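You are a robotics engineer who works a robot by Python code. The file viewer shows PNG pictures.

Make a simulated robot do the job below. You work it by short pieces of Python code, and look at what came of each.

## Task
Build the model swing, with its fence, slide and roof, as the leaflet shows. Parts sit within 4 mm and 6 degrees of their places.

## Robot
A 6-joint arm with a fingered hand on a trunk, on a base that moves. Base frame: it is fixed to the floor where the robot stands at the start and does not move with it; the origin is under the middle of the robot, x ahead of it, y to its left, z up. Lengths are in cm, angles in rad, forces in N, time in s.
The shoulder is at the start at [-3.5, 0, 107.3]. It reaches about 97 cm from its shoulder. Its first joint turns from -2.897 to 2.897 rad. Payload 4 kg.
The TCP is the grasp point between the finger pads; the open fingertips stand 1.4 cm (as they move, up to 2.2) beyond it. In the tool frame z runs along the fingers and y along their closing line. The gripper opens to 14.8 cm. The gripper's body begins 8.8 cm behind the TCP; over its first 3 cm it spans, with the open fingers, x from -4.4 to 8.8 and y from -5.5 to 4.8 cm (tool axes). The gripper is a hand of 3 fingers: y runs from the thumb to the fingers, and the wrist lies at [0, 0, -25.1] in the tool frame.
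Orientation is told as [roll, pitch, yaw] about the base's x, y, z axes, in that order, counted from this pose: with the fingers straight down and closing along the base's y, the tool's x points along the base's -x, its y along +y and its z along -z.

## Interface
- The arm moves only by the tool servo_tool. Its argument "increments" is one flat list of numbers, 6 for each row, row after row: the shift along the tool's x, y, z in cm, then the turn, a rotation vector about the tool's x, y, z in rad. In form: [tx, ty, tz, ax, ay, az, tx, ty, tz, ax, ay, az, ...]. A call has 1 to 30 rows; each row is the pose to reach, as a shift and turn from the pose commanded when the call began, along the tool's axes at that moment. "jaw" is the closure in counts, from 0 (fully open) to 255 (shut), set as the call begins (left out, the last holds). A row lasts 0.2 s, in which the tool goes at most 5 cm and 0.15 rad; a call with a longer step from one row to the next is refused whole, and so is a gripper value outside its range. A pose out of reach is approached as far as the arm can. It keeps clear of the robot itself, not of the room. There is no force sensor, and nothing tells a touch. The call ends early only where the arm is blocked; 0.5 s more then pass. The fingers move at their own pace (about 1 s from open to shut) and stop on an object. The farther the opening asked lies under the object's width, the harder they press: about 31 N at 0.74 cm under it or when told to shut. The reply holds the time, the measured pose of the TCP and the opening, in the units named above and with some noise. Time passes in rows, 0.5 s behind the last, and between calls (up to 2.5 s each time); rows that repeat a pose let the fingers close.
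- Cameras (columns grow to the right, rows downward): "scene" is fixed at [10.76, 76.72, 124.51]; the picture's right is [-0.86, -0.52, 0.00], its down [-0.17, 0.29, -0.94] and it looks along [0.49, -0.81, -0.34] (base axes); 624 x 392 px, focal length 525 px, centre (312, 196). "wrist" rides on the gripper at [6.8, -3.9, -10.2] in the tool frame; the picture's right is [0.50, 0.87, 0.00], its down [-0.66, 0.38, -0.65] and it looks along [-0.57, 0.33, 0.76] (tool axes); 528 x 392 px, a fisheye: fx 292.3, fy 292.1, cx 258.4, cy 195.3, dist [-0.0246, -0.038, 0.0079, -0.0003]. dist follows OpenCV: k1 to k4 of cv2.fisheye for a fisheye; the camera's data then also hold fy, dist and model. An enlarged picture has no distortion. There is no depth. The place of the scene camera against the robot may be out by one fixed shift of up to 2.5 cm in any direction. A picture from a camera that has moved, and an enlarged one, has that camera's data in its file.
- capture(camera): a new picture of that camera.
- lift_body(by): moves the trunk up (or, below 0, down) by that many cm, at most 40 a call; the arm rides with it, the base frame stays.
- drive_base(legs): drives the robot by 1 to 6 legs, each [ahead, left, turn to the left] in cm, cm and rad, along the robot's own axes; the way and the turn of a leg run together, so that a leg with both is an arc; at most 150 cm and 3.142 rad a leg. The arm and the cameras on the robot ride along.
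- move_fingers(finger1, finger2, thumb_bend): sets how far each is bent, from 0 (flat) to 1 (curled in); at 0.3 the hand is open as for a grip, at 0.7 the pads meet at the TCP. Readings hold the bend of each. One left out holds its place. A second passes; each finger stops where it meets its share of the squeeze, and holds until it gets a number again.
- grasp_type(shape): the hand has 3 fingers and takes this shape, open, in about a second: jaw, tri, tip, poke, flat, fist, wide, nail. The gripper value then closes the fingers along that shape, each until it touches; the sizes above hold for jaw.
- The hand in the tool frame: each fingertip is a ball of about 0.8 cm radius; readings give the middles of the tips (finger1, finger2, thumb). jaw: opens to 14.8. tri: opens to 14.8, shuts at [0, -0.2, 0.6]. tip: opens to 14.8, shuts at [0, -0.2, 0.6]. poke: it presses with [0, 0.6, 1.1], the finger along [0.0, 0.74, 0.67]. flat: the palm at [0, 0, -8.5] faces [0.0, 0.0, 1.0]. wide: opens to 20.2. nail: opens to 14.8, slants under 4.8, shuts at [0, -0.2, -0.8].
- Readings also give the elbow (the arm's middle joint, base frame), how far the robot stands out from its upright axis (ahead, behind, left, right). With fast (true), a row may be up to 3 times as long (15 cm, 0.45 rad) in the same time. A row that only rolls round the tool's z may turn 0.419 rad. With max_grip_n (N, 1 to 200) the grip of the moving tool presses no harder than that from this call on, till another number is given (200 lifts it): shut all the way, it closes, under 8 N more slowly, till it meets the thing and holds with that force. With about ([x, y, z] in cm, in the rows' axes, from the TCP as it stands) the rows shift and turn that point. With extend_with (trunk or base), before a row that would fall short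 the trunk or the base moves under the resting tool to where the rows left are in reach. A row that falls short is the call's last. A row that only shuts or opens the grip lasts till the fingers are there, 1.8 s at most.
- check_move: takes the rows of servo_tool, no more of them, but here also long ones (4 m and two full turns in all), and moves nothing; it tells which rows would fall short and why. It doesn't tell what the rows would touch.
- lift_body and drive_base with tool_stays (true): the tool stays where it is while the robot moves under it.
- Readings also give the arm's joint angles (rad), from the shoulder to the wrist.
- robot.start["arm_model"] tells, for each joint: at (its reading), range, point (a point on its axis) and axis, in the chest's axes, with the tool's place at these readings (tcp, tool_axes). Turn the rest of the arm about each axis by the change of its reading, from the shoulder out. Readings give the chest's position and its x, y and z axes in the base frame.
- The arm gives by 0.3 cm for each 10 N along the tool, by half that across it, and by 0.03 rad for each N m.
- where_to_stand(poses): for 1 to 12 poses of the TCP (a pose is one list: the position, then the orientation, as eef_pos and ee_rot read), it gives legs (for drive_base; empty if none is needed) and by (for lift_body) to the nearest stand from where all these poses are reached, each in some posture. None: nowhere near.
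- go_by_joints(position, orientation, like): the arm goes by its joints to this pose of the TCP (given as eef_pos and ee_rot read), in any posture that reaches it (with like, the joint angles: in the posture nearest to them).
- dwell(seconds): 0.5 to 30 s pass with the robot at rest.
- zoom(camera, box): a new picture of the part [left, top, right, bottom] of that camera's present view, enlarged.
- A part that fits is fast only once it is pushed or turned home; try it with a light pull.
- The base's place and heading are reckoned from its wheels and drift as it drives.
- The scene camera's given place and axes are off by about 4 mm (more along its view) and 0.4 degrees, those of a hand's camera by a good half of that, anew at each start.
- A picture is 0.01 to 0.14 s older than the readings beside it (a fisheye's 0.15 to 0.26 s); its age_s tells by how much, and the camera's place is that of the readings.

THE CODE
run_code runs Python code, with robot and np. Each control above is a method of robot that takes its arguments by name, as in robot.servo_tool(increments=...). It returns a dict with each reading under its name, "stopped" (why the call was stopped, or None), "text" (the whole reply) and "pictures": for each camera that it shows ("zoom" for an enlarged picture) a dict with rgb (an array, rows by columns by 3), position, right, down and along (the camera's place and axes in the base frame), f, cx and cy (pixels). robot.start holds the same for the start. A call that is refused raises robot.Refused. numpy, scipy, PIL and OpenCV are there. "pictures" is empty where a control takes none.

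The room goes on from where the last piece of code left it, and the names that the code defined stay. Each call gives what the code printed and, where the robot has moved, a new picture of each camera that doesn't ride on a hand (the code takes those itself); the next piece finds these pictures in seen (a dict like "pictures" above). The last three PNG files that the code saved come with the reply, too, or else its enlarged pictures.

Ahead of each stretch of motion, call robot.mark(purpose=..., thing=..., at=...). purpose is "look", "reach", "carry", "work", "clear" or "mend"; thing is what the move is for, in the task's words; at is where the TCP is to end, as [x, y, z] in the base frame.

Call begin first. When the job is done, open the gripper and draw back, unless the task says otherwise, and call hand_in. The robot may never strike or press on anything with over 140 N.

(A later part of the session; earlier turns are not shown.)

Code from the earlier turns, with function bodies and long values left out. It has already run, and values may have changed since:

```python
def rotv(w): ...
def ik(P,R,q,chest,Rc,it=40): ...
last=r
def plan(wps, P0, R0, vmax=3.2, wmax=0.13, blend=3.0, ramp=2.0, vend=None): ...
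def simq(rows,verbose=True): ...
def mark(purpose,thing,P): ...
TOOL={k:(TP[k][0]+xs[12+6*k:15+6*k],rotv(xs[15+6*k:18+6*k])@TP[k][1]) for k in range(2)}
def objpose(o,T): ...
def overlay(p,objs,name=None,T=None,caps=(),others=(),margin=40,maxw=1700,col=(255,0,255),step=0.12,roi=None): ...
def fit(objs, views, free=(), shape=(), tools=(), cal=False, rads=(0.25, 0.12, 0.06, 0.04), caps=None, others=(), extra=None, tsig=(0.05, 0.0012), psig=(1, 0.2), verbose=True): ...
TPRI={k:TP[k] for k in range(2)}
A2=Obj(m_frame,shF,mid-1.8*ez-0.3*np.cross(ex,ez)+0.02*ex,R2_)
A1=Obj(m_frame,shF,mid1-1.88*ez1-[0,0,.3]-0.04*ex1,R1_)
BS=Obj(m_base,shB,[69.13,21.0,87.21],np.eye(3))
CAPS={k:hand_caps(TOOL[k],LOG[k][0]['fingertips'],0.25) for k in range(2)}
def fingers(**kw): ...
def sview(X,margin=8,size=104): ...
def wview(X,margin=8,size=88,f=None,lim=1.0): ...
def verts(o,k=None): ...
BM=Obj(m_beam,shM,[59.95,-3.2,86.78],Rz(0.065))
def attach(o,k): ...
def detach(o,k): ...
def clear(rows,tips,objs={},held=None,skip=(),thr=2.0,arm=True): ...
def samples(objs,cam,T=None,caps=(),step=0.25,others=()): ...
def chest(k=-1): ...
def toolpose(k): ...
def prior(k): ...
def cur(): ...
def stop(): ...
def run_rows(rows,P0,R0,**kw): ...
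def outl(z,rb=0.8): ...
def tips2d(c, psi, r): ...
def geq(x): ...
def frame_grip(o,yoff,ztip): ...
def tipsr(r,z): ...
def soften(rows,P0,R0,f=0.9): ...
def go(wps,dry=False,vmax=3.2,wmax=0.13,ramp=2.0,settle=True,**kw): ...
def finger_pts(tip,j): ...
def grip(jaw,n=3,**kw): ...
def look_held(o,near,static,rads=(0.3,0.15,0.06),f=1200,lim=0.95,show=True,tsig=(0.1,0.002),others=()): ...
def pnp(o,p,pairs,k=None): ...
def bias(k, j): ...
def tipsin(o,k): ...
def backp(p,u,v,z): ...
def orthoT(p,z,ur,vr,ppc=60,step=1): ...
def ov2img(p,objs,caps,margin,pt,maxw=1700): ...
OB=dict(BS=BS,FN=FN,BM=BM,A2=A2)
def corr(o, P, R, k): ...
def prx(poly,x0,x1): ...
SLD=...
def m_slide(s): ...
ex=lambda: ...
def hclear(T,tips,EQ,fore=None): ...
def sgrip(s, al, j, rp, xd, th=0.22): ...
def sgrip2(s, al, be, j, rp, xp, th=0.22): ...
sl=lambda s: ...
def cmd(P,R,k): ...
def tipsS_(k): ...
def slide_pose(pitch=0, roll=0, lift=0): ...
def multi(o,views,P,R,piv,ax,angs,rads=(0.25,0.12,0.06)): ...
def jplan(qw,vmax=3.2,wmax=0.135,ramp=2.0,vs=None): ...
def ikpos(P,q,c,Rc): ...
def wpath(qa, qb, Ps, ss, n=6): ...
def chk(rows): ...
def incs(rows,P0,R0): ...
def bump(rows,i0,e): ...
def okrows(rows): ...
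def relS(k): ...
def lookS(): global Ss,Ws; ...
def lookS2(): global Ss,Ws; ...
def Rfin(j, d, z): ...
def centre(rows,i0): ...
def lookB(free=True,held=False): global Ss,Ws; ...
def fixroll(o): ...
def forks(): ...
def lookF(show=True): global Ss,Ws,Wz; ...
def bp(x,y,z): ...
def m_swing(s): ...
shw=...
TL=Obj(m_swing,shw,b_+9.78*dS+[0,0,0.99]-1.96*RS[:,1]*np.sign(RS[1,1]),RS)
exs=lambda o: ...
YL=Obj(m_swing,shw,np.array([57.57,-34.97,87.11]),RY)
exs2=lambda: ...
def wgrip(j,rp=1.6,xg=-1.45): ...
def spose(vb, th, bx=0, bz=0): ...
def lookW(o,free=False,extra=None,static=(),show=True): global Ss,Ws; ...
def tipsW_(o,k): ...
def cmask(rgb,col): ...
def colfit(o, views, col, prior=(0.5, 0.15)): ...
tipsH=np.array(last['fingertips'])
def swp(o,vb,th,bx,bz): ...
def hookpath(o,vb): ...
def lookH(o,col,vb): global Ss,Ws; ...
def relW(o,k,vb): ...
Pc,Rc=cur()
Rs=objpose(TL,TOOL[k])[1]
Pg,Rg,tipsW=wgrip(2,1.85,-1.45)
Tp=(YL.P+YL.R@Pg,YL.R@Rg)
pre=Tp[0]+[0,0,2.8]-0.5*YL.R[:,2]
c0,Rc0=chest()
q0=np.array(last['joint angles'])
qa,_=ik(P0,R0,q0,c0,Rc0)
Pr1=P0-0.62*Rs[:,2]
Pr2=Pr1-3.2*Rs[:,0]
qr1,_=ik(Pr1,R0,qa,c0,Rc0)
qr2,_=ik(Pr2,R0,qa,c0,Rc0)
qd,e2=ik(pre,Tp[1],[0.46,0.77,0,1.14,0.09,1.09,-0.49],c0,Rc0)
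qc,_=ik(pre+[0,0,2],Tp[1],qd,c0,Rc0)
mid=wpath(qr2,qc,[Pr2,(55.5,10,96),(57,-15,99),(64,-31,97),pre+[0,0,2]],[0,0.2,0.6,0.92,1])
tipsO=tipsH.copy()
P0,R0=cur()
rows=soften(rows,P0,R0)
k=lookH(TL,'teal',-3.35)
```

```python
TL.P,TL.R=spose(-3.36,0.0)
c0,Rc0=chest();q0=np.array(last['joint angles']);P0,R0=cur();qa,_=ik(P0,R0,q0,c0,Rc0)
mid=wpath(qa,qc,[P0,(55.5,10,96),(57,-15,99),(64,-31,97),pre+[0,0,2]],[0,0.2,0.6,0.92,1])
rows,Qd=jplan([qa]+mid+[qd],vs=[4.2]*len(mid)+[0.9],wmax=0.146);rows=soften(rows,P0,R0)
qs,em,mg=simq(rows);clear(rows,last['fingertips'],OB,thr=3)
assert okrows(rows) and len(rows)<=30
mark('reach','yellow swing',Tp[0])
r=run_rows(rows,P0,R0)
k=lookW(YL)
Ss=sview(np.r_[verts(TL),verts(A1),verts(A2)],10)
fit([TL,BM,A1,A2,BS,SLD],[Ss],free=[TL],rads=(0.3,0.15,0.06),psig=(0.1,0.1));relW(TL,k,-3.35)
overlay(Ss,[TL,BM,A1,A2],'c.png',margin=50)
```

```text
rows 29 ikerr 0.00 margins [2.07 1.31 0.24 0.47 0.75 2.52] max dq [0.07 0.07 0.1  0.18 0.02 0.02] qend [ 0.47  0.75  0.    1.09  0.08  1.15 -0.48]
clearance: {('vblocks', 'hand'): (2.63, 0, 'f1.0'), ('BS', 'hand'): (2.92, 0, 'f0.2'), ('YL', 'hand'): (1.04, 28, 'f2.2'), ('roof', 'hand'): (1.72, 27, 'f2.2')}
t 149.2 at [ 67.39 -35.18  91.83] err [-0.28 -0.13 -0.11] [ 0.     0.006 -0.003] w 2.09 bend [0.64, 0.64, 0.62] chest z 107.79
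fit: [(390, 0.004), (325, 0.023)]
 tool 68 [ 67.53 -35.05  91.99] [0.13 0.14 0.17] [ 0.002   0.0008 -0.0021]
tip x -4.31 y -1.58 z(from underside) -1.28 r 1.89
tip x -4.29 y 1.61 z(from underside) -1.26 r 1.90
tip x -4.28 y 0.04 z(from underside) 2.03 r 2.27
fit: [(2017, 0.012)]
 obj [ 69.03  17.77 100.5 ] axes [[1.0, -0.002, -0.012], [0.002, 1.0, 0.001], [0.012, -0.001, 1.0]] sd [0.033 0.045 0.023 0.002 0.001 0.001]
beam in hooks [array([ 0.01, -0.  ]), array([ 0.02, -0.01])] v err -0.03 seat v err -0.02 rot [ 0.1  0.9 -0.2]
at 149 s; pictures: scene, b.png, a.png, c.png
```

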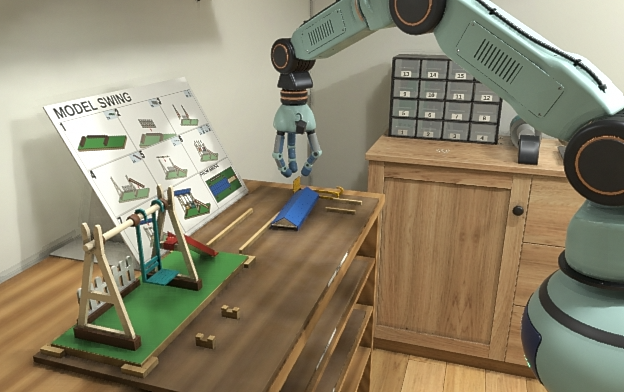

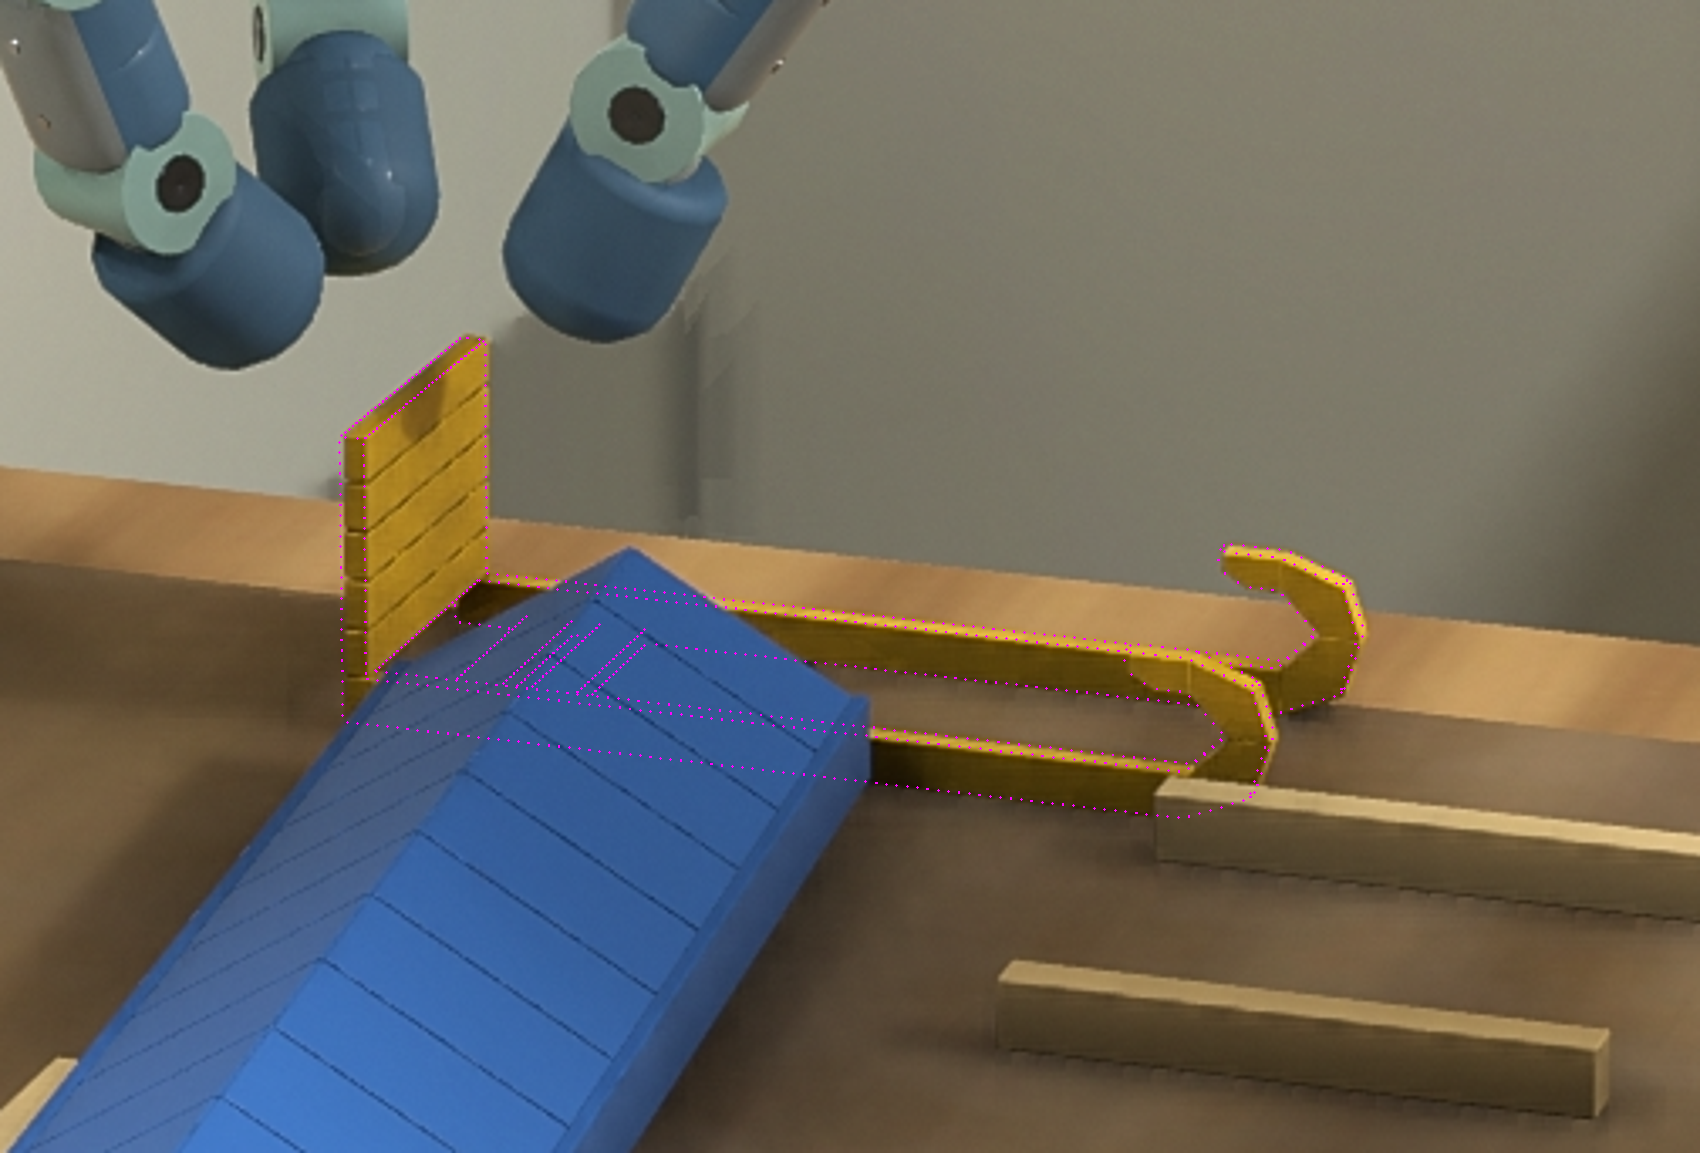

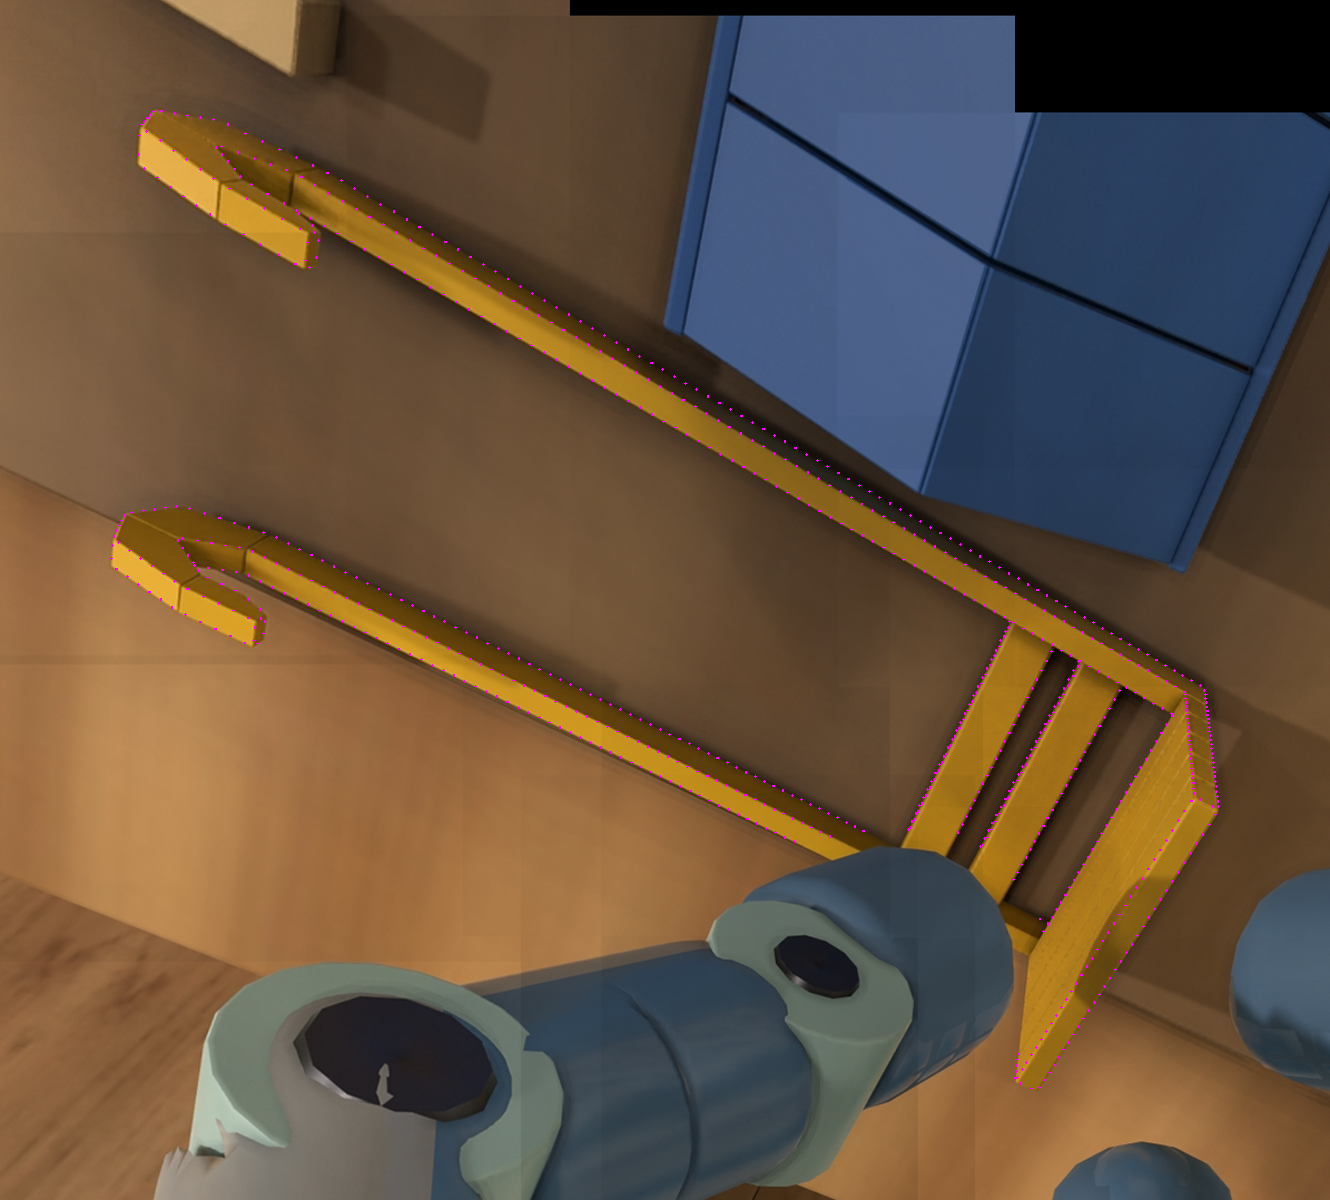

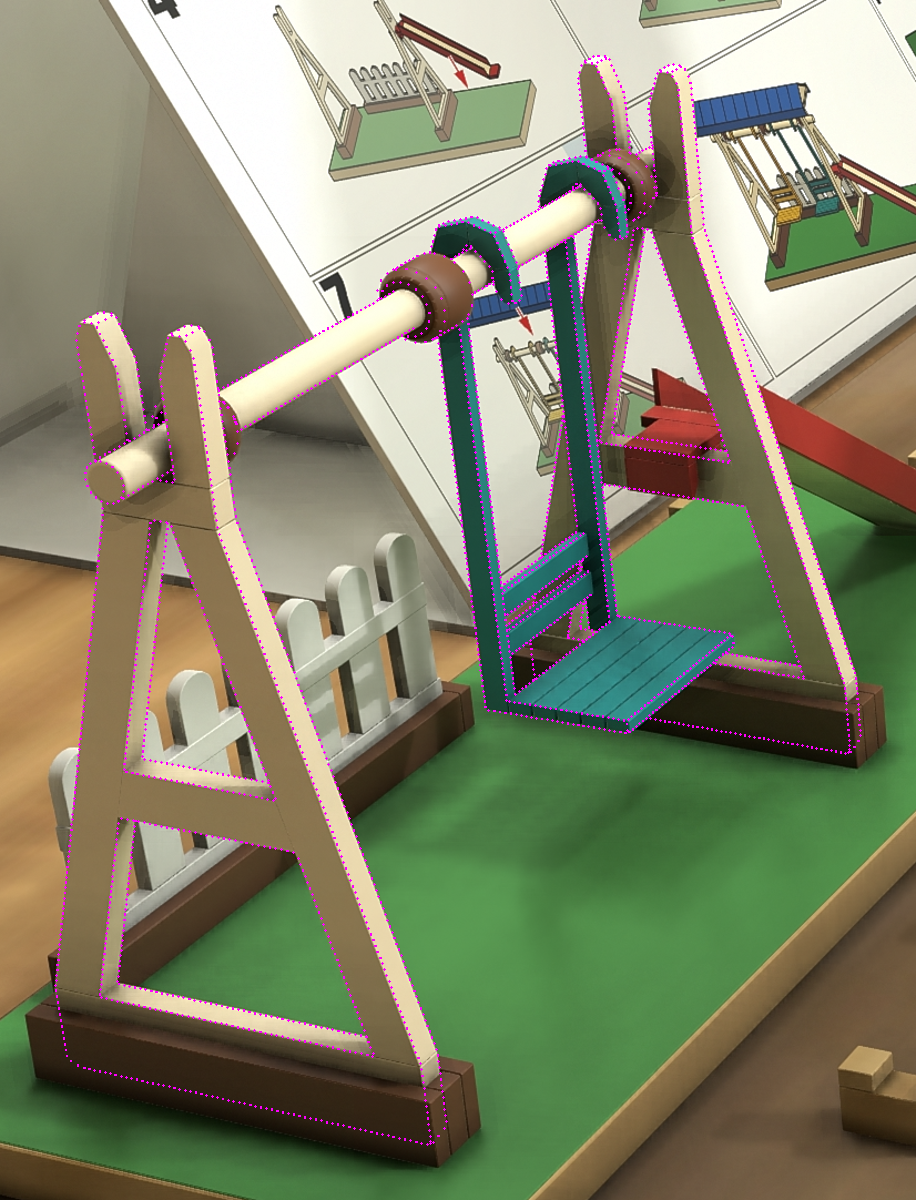

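```python
Pc,Rc=cur();Rn=YL.R@Rg
P1=Pc+[0,0,-2.72]-0.015*YL.R[:,1];P2=P1+[0,0,-0.1]+0.46*YL.R[:,2]
go([(P1+[0,0,0.5],Rn,0.8),(P1,Rn,0.4),(P2,Rn,0.25)])
k=lookW(YL,free=True,extra=exs(YL),show=False)
P,R=objpose(YL,TOOL[k]);tz=[(R.T@(TOOL[k][0]+TOOL[k][1]@np.array(t)-P)) for t in last['fingertips']]
assert -1.0<tz[0][2]-shw['zb']<-0.7 and -1.75<tz[0][0]<-1.1
fingers(thumb_bend=0.718)
k=stop();TOOL[k]=TPRI[k]=TOOL[k-1]
Ws=wview(verts(YL,k),f=1200,lim=0.98,margin=20)
YL.P=YL.P-0.25*YL.R[:,2];colfit(YL,[Ws],'yellow');fit([YL],[Ws],free=[YL],rads=(0.12,0.08,0.05),caps=CAPS);tipsW_(YL,k)
overlay(Ws,[YL],'a.png',caps=CAPS[k],margin=100)
```

```text
rows 9 ikerr 0.00 margins [2.4  1.29 1.06 2.78 0.85 2.51] max dq [0.   0.01 0.01 0.   0.02 0.  ] qend [ 0.47  0.76  0.    1.15  0.09  1.08 -0.49]
t 151.5 at [ 66.99 -35.12  89.01] err [-0.08 -0.1  -0.16] [-0.004 -0.006  0.007] w 2.09 bend [0.64, 0.64, 0.62] chest z 107.79
fit: [(329, 0.003), (296, 0.012)]
 obj [ 57.42 -34.85  87.11] axes [[0.002, -0.0, -1.0], [-0.014, -1.0, 0.0], [-1.0, 0.014, -0.002]] sd [0.008 0.017 0.005 0.001 0.001 0.002]
 tool 69 [ 67.03 -34.99  89.08] [0.04 0.13 0.07] [ 0.0051  0.0008 -0.007 ]
tip x -1.39 y -1.59 z(from underside) -0.85 r 1.89
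tip x -1.38 y 1.60 z(from underside) -0.86 r 1.90
tip x -1.33 y 0.05 z(from underside) 2.45 r 2.27
None [0.64, 0.64, 0.7] [[1.59, 1.03, 0.57], [-1.6, 1.03, 0.58], [0.01, -0.75, 0.46]] 0.81 fingers
colfit [-0.204 -0.076 -0.    -0.01  -0.016 -0.002] rms 0.02
fit: [(323, 0.003)]
 obj [ 57.49 -34.87  87.12] axes [[0.006, 0.0, -1.0], [-0.013, -1.0, -0.0], [-1.0, 0.013, -0.006]] sd [0.006 0.007 0.014 0.002 0.004 0.002]
tip x -1.34 y -1.60 z(from underside) -0.79 r 1.89
tip x -1.32 y 1.59 z(from underside) -0.79 r 1.90
tip x -1.45 y -0.02 z(from underside) 0.99 r 0.75
at 153 s; pictures: scene, a.png
```

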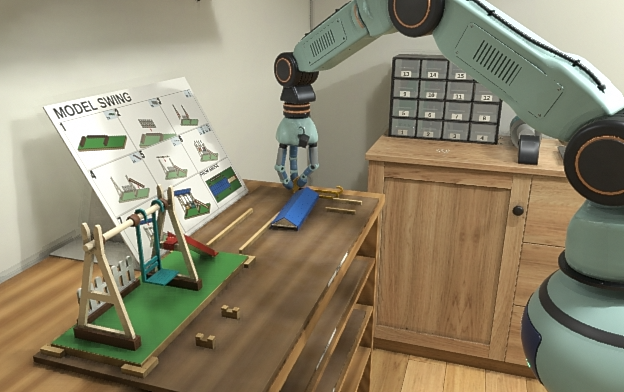

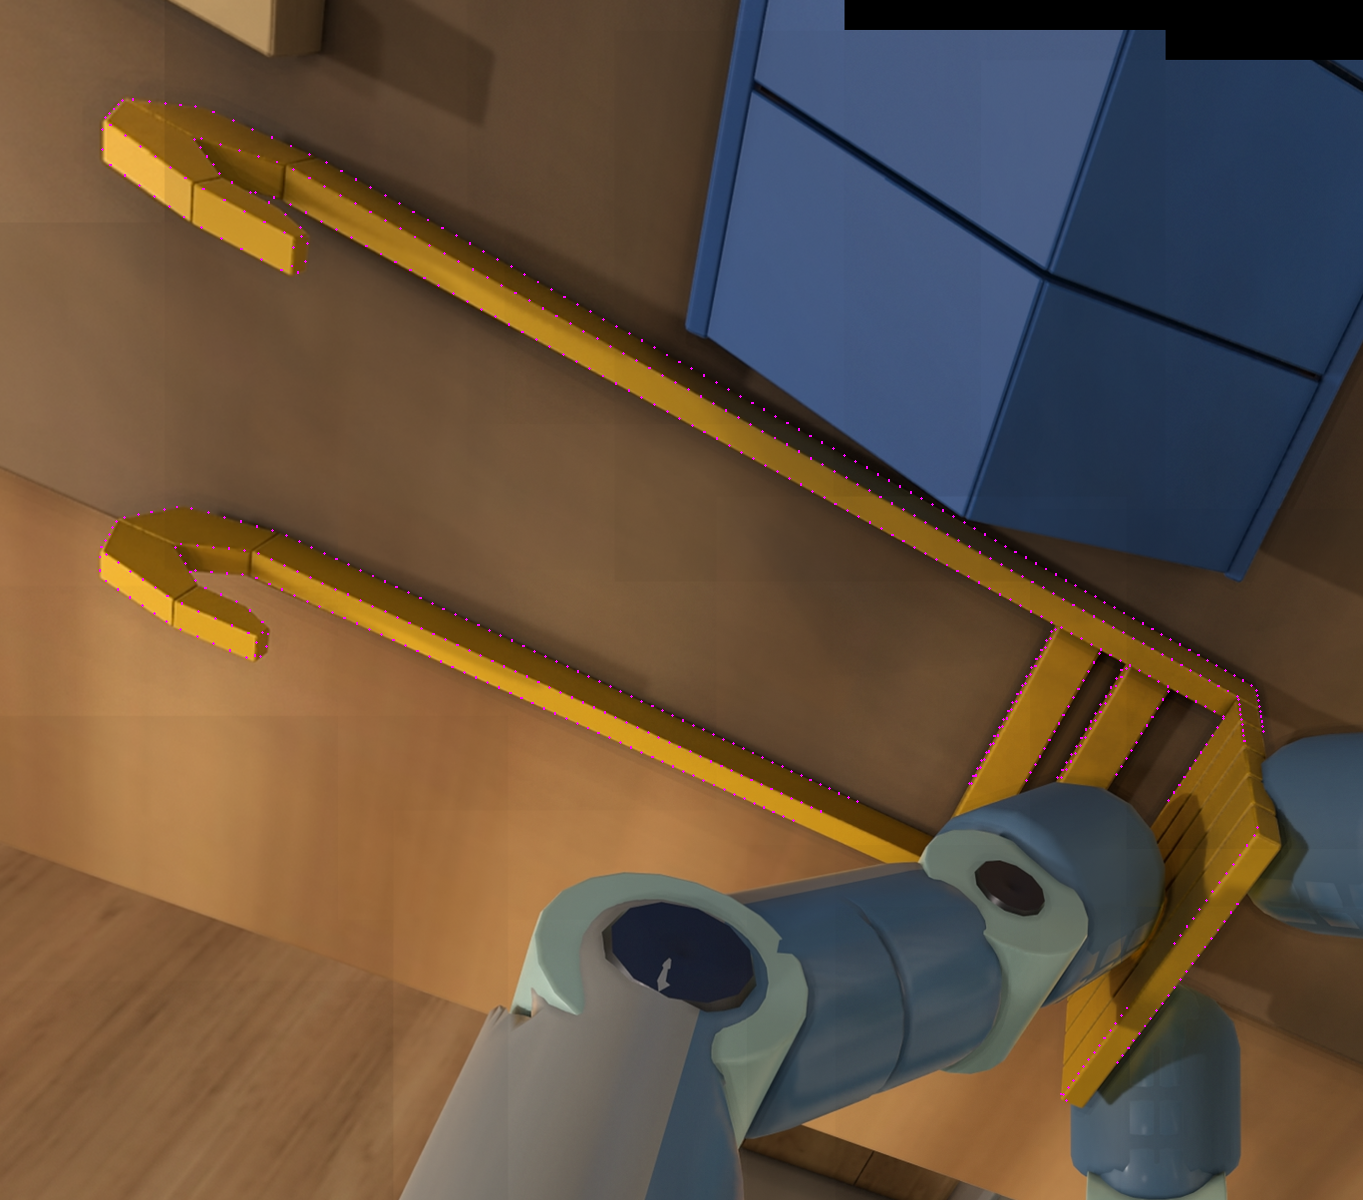

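```python
attach(YL,k);OB.pop('YL')
YL.P=YL.P-0.15*YL.R[:,2]
c0,Rc0=chest();q0=np.array(last['joint angles']);P0,R0=cur();qa,_=ik(P0,R0,q0,c0,Rc0)
hp=hookpath(YL,3.35)
qb,_=ik(P0+[0,-0.15,4.2],R0,qa,c0,Rc0)
qd,e=ik(*hp[0],[-0.77,0.3,0,2,-1.3,0.6,-1.3],c0,Rc0);print(qd.round(2),e,hp[0][0])
mid=wpath(qb,qd,[P0+[0,-0.15,4.2],(64,-29,97),(56,-8,98.5),(52.5,17,98),hp[0][0]],[0,0.1,0.5,0.92,1])
rows,Qd=jplan([qa,qb]+mid,vs=[1.4]+[4.2]*(len(mid)-6)+[2.0]*6,wmax=0.14);rows=[(P0,R0)]+soften(rows,P0,R0)
qs,em,mg=simq(rows);clear(rows[3:],last['fingertips'],OB,held=YL,thr=4);print(okrows(rows))
```

```text
[-0.82  0.3   0.    2.01 -1.29  0.6  -1.28] 5.772110079724665e-05 [55.92462021 24.46735742 96.63775454]
rows 33 ikerr 0.00 margins [2.04 1.3  0.4  1.57 0.86 1.72] max dq [0.06 0.09 0.11 0.07 0.03 0.04] qend [-0.82  0.3   0.    2.01 -1.29  0.6  -1.28]
clearance: {('tray', 'held'): (2.75, 0, 'held'), ('table', 'held'): (3.93, 0, 'held'), ('roof', 'hand'): (1.59, 0, 'f0.2'), ('roof', 'held'): (0.56, 0, 'held'), ('TL', 'held'): (2.69, 28, 'held'), ('BM', 'held'): (2.72, 29, 'held'), ('A2', 'held'): (2.27, 29, 'held')}
Traceback (most recent call last):
  File "code137", line 9, in <module>
    qs,em,mg=simq(rows);clear(rows[3:],last['fingertips'],OB,held=YL,thr=4);print(okrows(rows))
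                                                                                  ~~~~~~^^^^^^
  File "code99", line 12, in okrows
    P0,R0=cur();return robot.check_move(increments=incs(rows,P0,R0))['text'].startswith('every')
                       ~~~~~~~~~~~~~~~~^^^^^^^^^^^^^^^^^^^^^^^^^^^^^
Refused: increments must be a list of 6 to 180 entries
at 153 s; pictures: none, as the robot has not moved
```

```python
mark('carry','yellow swing',swp(YL,3.35,16,0,0)[0])
rows=[(P0,R0)]+soften(plan([(P0+[0,-0.2,4.4],R0,1.2)],P0,R0),P0,R0)
r=run_rows(rows,P0,R0)
k=stop();Ws=wview(verts(YL,k),f=1200,lim=0.98,margin=24)
colfit(YL,[Ws],'yellow');fit([YL],[Ws],free=[YL],rads=(0.12,0.08,0.05),caps=CAPS);tipsW_(YL,k)
overlay(Ws,[YL],'a.png',caps=CAPS[k],margin=100)
```

```text
t 154.9 at [ 66.97 -35.39  93.42] err [-0.06 -0.2  -0.06] [-0.002  0.001  0.003] w 0.85 bend [0.64, 0.64, 0.69] chest z 107.79
colfit [-0.006 -0.15  -0.234  0.035 -0.004 -0.003] rms 0.002
fit: [(319, 0.004)]
 obj [ 0.   -9.52  1.48] axes [[0.001, -0.043, 0.999], [-1.0, -0.001, 0.0], [0.001, -0.999, -0.043]] sd [0.008 0.008 0.016 0.004 0.002 0.002]
tip x -1.36 y -1.60 z(from underside) -0.71 r 1.89
tip x -1.35 y 1.59 z(from underside) -0.71 r 1.90
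tip x -1.46 y 0.01 z(from underside) 1.05 r 0.73
at 155 s; pictures: scene, a.png
```

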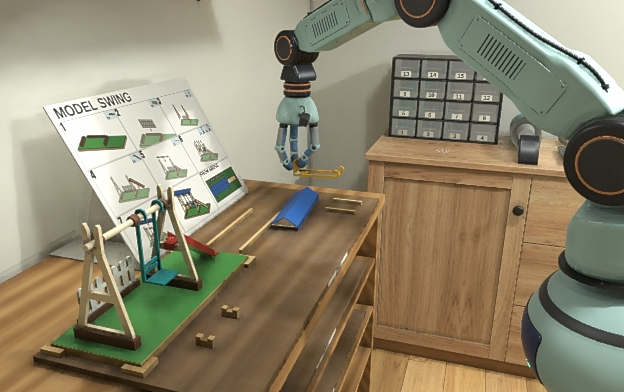

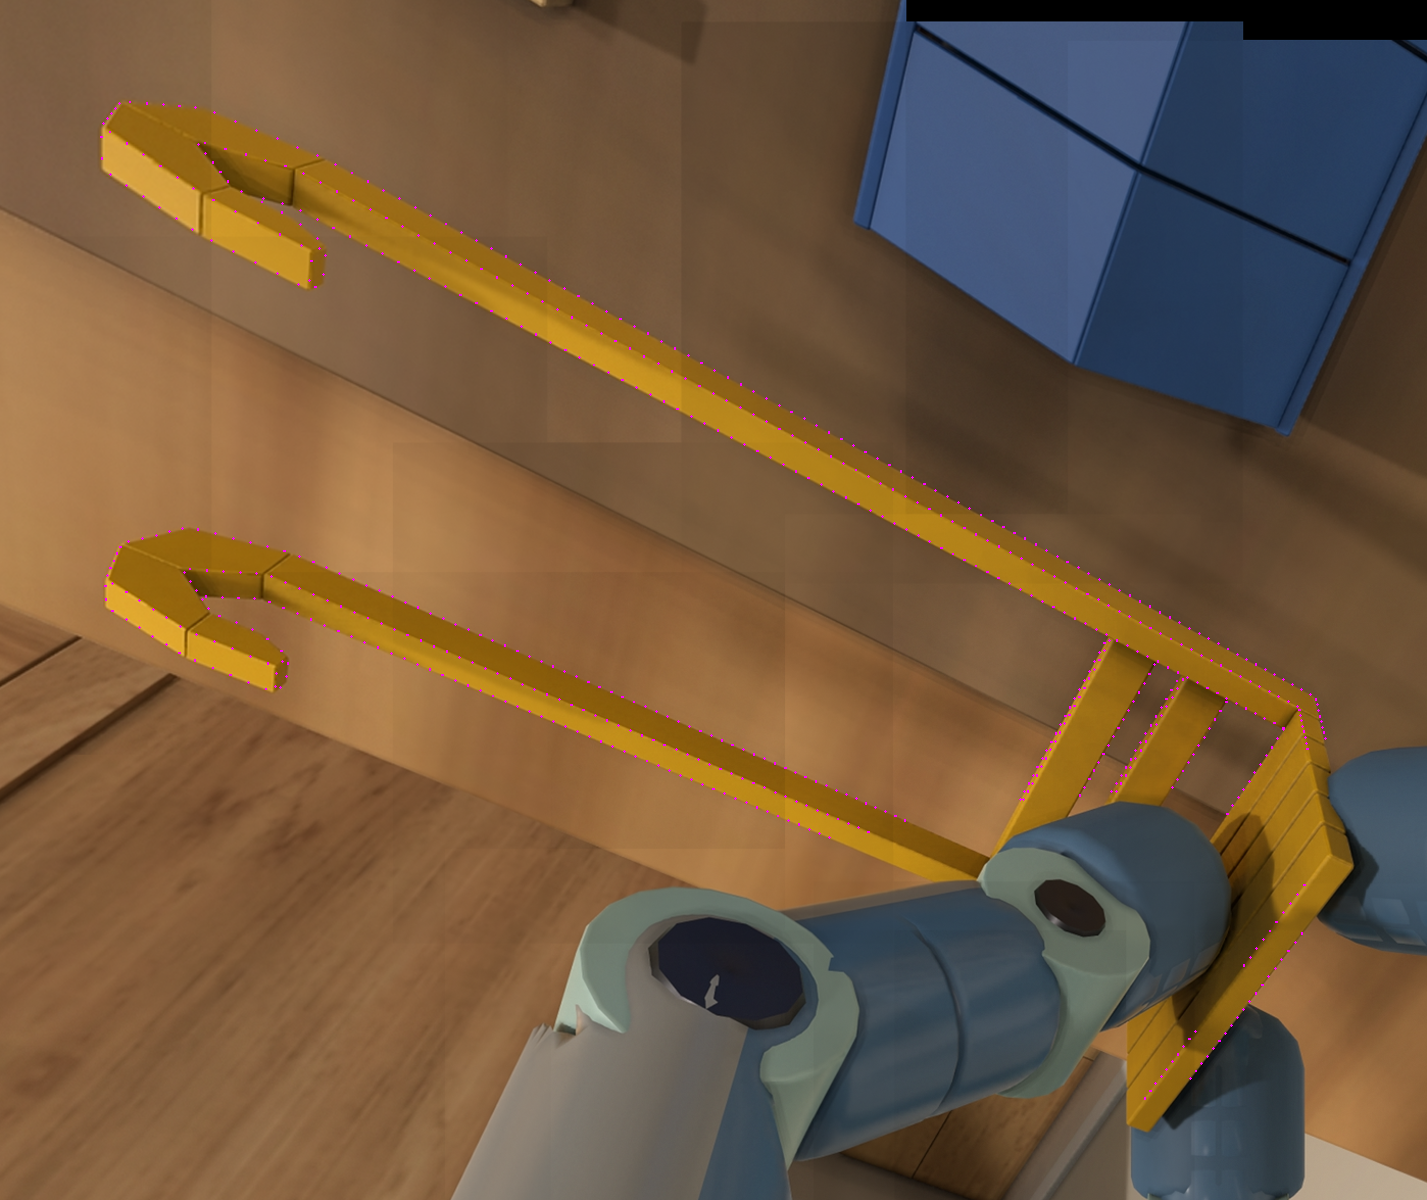

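```python
c0,Rc0=chest();q0=np.array(last['joint angles']);P0,R0=cur();qa,_=ik(P0,R0,q0,c0,Rc0)
hp=hookpath(YL,3.35)
qd,e=ik(*hp[0],[-0.77,0.3,0,2,-1.3,0.6,-1.3],c0,Rc0)
mid=wpath(qa,qd,[P0,(64,-29,97),(56,-8,98.5),(52.5,17,98),hp[0][0]],[0,0.1,0.5,0.92,1])
rows,Qd=jplan([qa]+mid,vs=[3.8]*(len(mid)-6)+[2.0]*6,wmax=0.14);rows=soften(rows,P0,R0)
qs,em,mg=simq(rows);clear(rows,last['fingertips'],OB,held=YL,thr=4);assert okrows(rows)
r=run_rows(rows,P0,R0)
k=lookH(YL,'yellow',3.35)
```

```text
rows 29 ikerr 0.00 margins [2.05 1.35 0.43 1.68 0.85 1.61] max dq [0.06 0.08 0.11 0.06 0.03 0.04] qend [-0.81  0.3   0.    1.98 -1.19  0.59 -1.39]
clearance: {('roof', 'hand'): (3.59, 0, 'f0.2'), ('roof', 'held'): (2.06, 0, 'held'), ('TL', 'held'): (2.69, 27, 'held'), ('BM', 'held'): (2.72, 28, 'held'), ('A2', 'held'): (2.27, 28, 'held')}
t 161.2 at [55.91 24.55 96.63] err [0.01 0.08 0.04] [-0.001 -0.002 -0.   ] w 0.8 bend [0.64, 0.64, 0.7] chest z 107.79
fit: [(815, 0.009)]
 tool 72 [55.94 24.55 96.61] [ 0.03  0.   -0.02] [-0.0006 -0.0005 -0.0004]
colfit [ 0.071  0.191  0.787 -0.12   0.011  0.009] rms 0.016
beam in hooks [array([1.57, 3.71]), array([1.55, 3.72])] v err 0.08 seat v err 0.1 rot [-0.  58.4 -0.6]
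colfit [ 0.027 -0.     0.185 -0.05  -0.007 -0.004] rms 0.003
beam in hooks [array([1.  , 3.74]), array([1.  , 3.75])] v err 0.06 seat v err 0.06 rot [-0.  60.9 -0.3]
tip x -1.34 y -1.61 z(from underside) -0.78 r 1.89
tip x -1.34 y 1.58 z(from underside) -0.78 r 1.90
tip x -1.48 y -0.01 z(from underside) 0.82 r 0.58
at 161 s; pictures: scene, b.png, a.png
```

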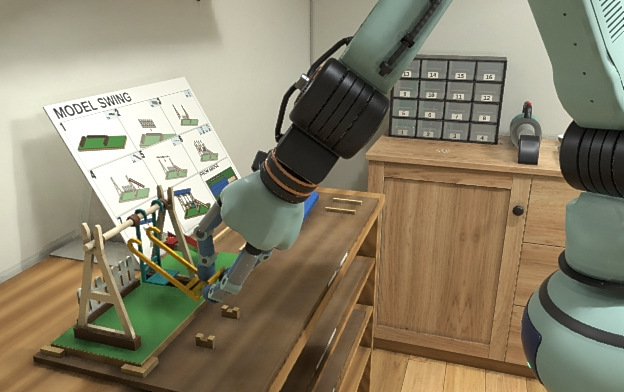

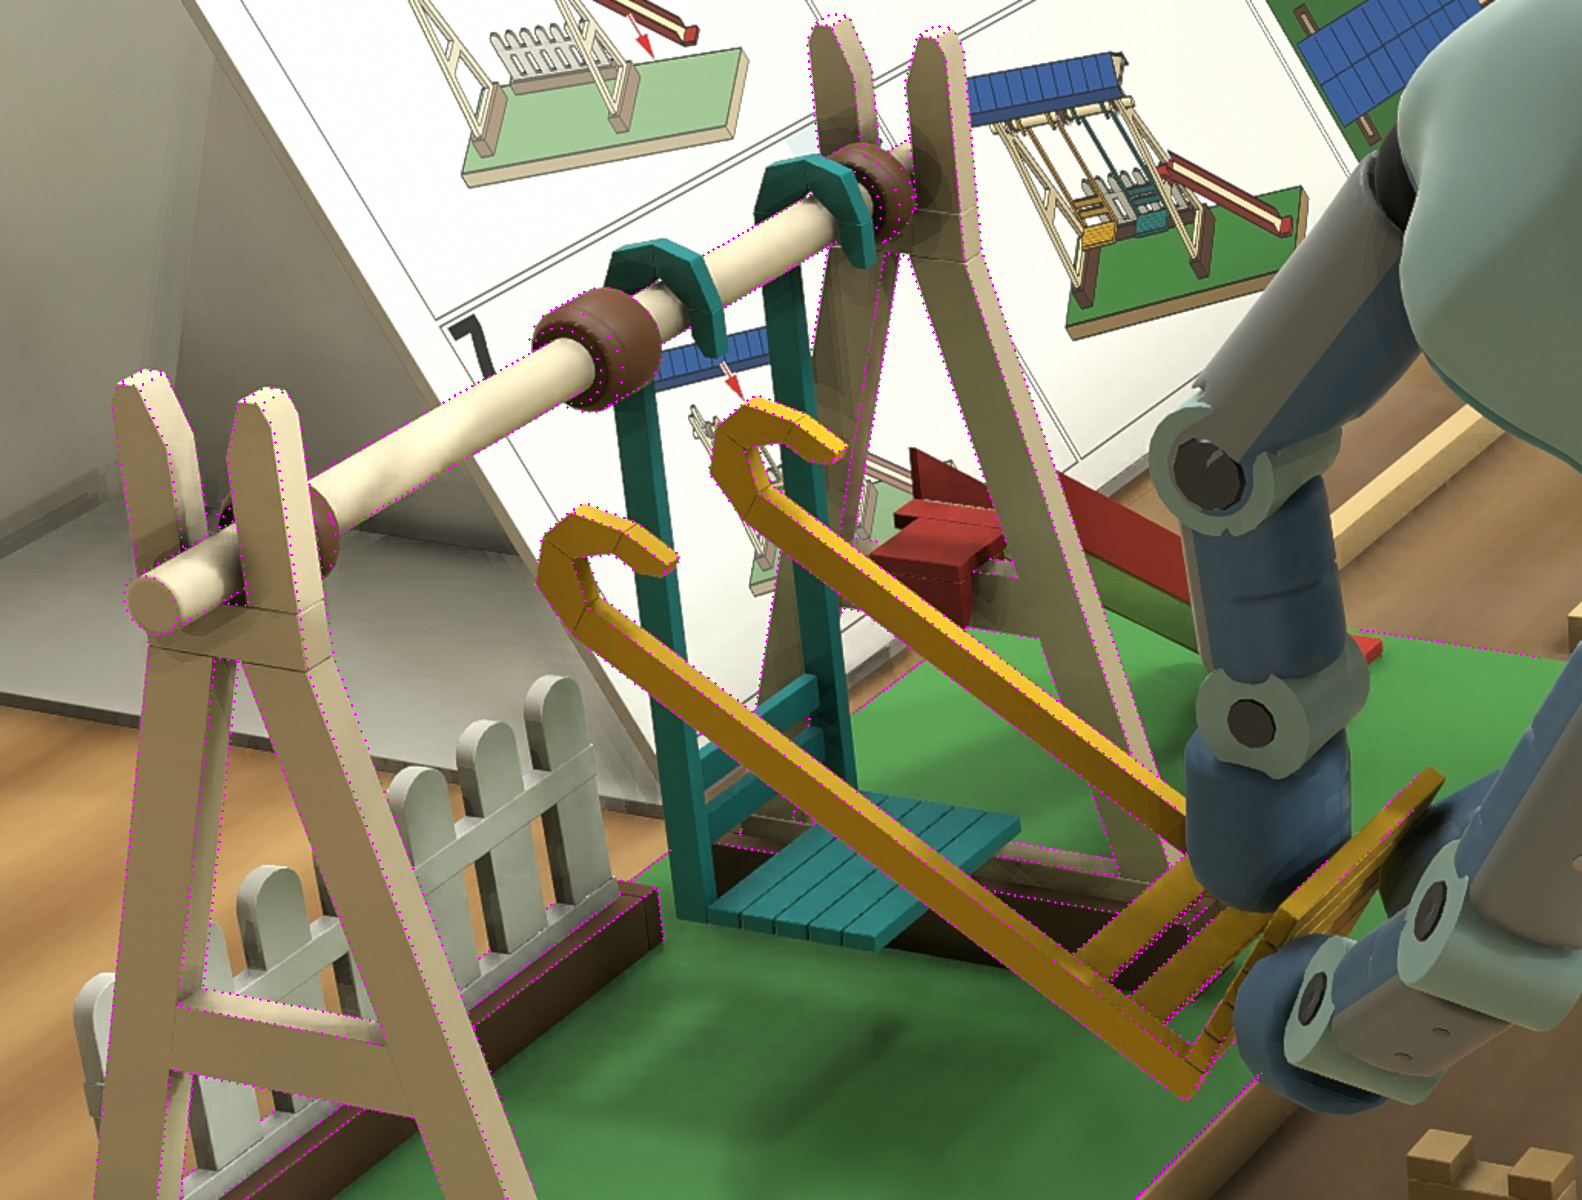

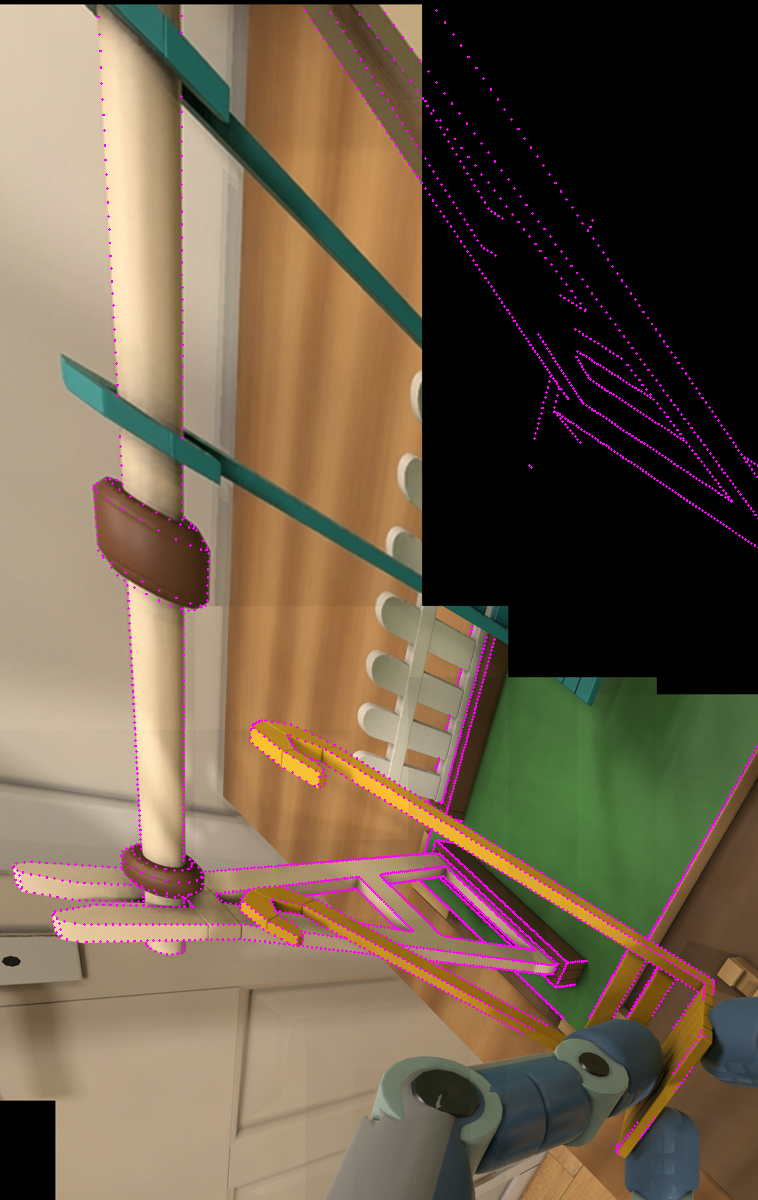

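```python
k=lookH(YL,'yellow',3.35)
print(YL.R.T.round(3),Ws.get('age_s'),Ss.get('age_s'))
```

```text
fit: [(837, 0.009)]
 tool 72 [55.94 24.56 96.61] [ 0.03  0.01 -0.02] [-0.0008 -0.0006 -0.0006]
colfit [ 0.073 -0.029 -0.119  0.039  0.009  0.005] rms 0.016
beam in hooks [array([1.57, 3.71]), array([1.55, 3.72])] v err 0.09 seat v err 0.11 rot [-0.  58.4 -0.6]
colfit [ 0.033 -0.009  0.179 -0.055 -0.008 -0.006] rms 0.004
beam in hooks [array([1.  , 3.73]), array([1.  , 3.75])] v err 0.07 seat v err 0.07 rot [-0.1 60.9 -0.3]
tip x -1.34 y -1.61 z(from underside) -0.78 r 1.89
tip x -1.34 y 1.58 z(from underside) -0.78 r 1.90
tip x -1.48 y -0.01 z(from underside) 0.82 r 0.58
[[ 0.003  0.115  0.993]
 [-1.    -0.002  0.003]
 [ 0.003 -0.993  0.115]] None None
at 161 s; pictures: b.png, a.png
```

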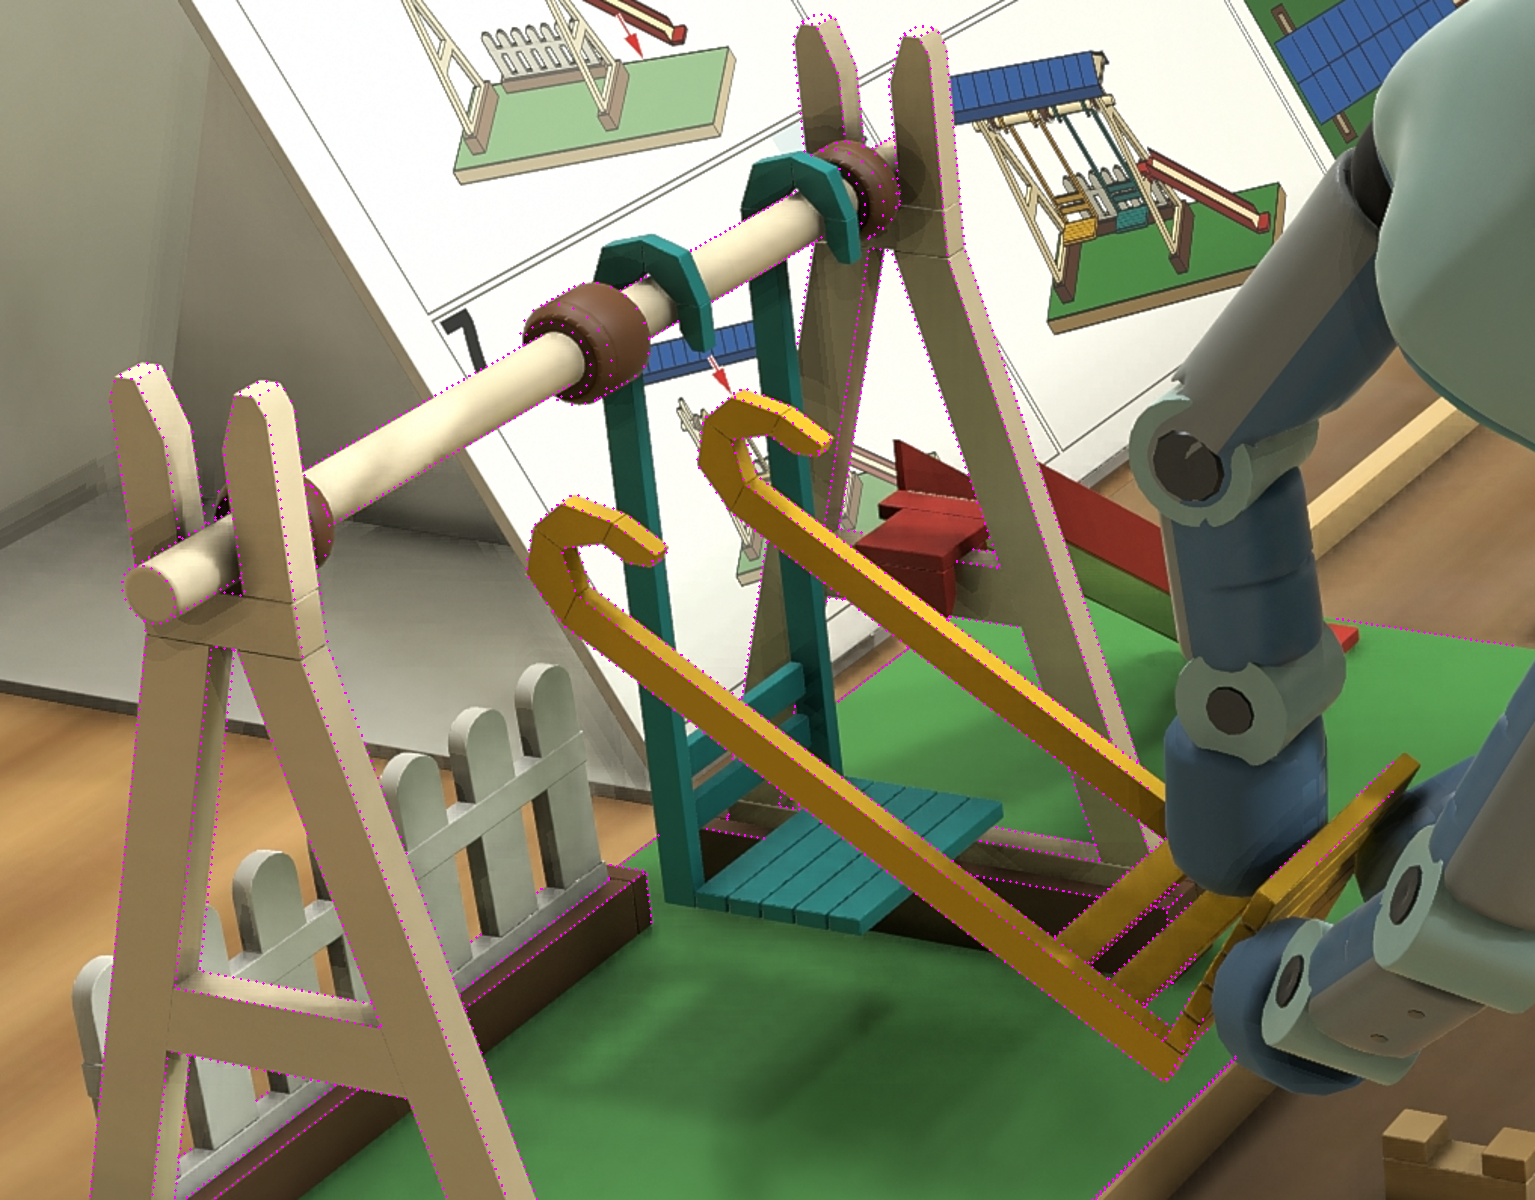

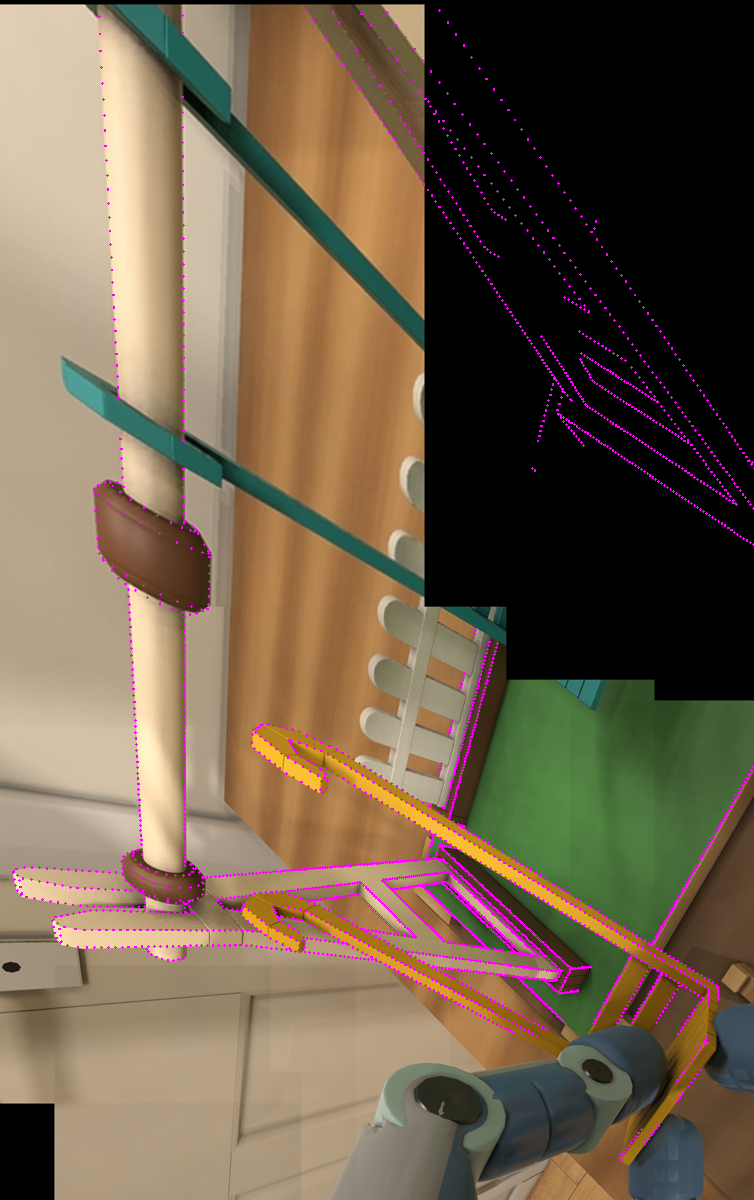

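```python
import inspect
print(YL.P,YL.R,YL.sh, YL.hand)
print(cur())
```

```text
[ 0.0160624  -9.31914114  3.1157166 ] [[ 0.00300584 -0.9999916   0.00278547]
 [ 0.11458752 -0.0024227  -0.9934102 ]
 [ 0.99340861  0.00330521  0.11457928]] {'W': np.float64(1.9886771754770989), 't': np.float64(0.28452206493500337), 'g': np.float64(0.46486559673482775), 'xb': np.float64(1.006902771100289), 'zb': np.float64(-9.791103059941658), 'xf': np.float64(-0.8571068524436231), 'x1': np.float64(0.6925807211022403), 'x2': np.float64(0.6018066327876658), 'z1': np.float64(0.8434716391500628), 'zt': np.float64(1.0340634501370642), 'zl': np.float64(-0.6032234096253132), 'cx': np.float64(0.18311913978528224), 'cz': np.float64(0.3096757610579096), 'xs': np.float64(-2.367299809141216), 'ts': np.float64(0.28755904101452606), 's1': np.float64(0.9018175489469), 's2': np.float64(1.80095335254907), 'sh': np.float64(0.5496973159087202), 'xk': np.float64(0.8204523497791978)} True
(array([55.93937393, 24.55781591, 96.60629399]), array([[ 0.00201038, -0.81049698,  0.58573937],
       [-0.99999591, -0.00282043, -0.00047048],
       [ 0.00203336, -0.58573603, -0.81049933]]))
at 161 s; pictures: none, as the robot has not moved
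```

```python
tipsW_(YL,k)
import copy
def setpitch(o,deg,piv=np.array([-1.5,0,-9.65])):
    cur_=np.degrees(np.arctan2(o.R[1,0],o.R[2,0]))
    X=o.P+o.R@piv
    R=o.R@rotv(np.array([0,np.radians(deg-cur_),0]))
    o.R=R;o.P=X-R@piv
    return np.degrees(np.arctan2(o.R[1,0],o.R[2,0]))
Y0=copy.copy(YL);Y0.P=YL.P.copy();Y0.R=YL.R.copy()
Yn=copy.copy(Y0);print(setpitch(Yn,1.5),Yn.P)
vb=3.35
def hookpath2(o,vb):
    return [swp(o,vb,44,0,2.45),swp(o,vb,39,-2.5,1.85)+(1.4,),swp(o,vb,35,-2.7,-1.45)+(1.4,),swp(o,vb,26,-1.4,-1.7)+(1.0,),swp(o,vb,15,0.35,-1.55)+(0.5,)]
wps=hookpath2(Yn,vb)
rows=go(wps,dry=True,wmax=0.075);print(len(rows))
from matplotlib.path import Path
```

```text
tip x -1.34 y -1.61 z(from underside) -0.78 r 1.89
tip x -1.34 y 1.58 z(from underside) -0.78 r 1.90
tip x -1.48 y -0.01 z(from underside) 0.82 r 0.58
1.4999930145481468 [ 0.01374073 -9.51201385  2.27191896]
rows 16 ikerr 0.00 margins [2.05 1.38 0.54 0.56 0.81 1.61] max dq [0.01 0.05 0.02 0.2  0.1  0.2 ] qend [-0.77  0.68  0.    2.02 -2.3   1.2  -0.33]
16
Traceback (most recent call last):
  File "code143", line 17, in <module>
    from matplotlib.path import Path
ModuleNotFoundError: No module named 'matplotlib'
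at 161 s; pictures: none, as the robot has not moved
```

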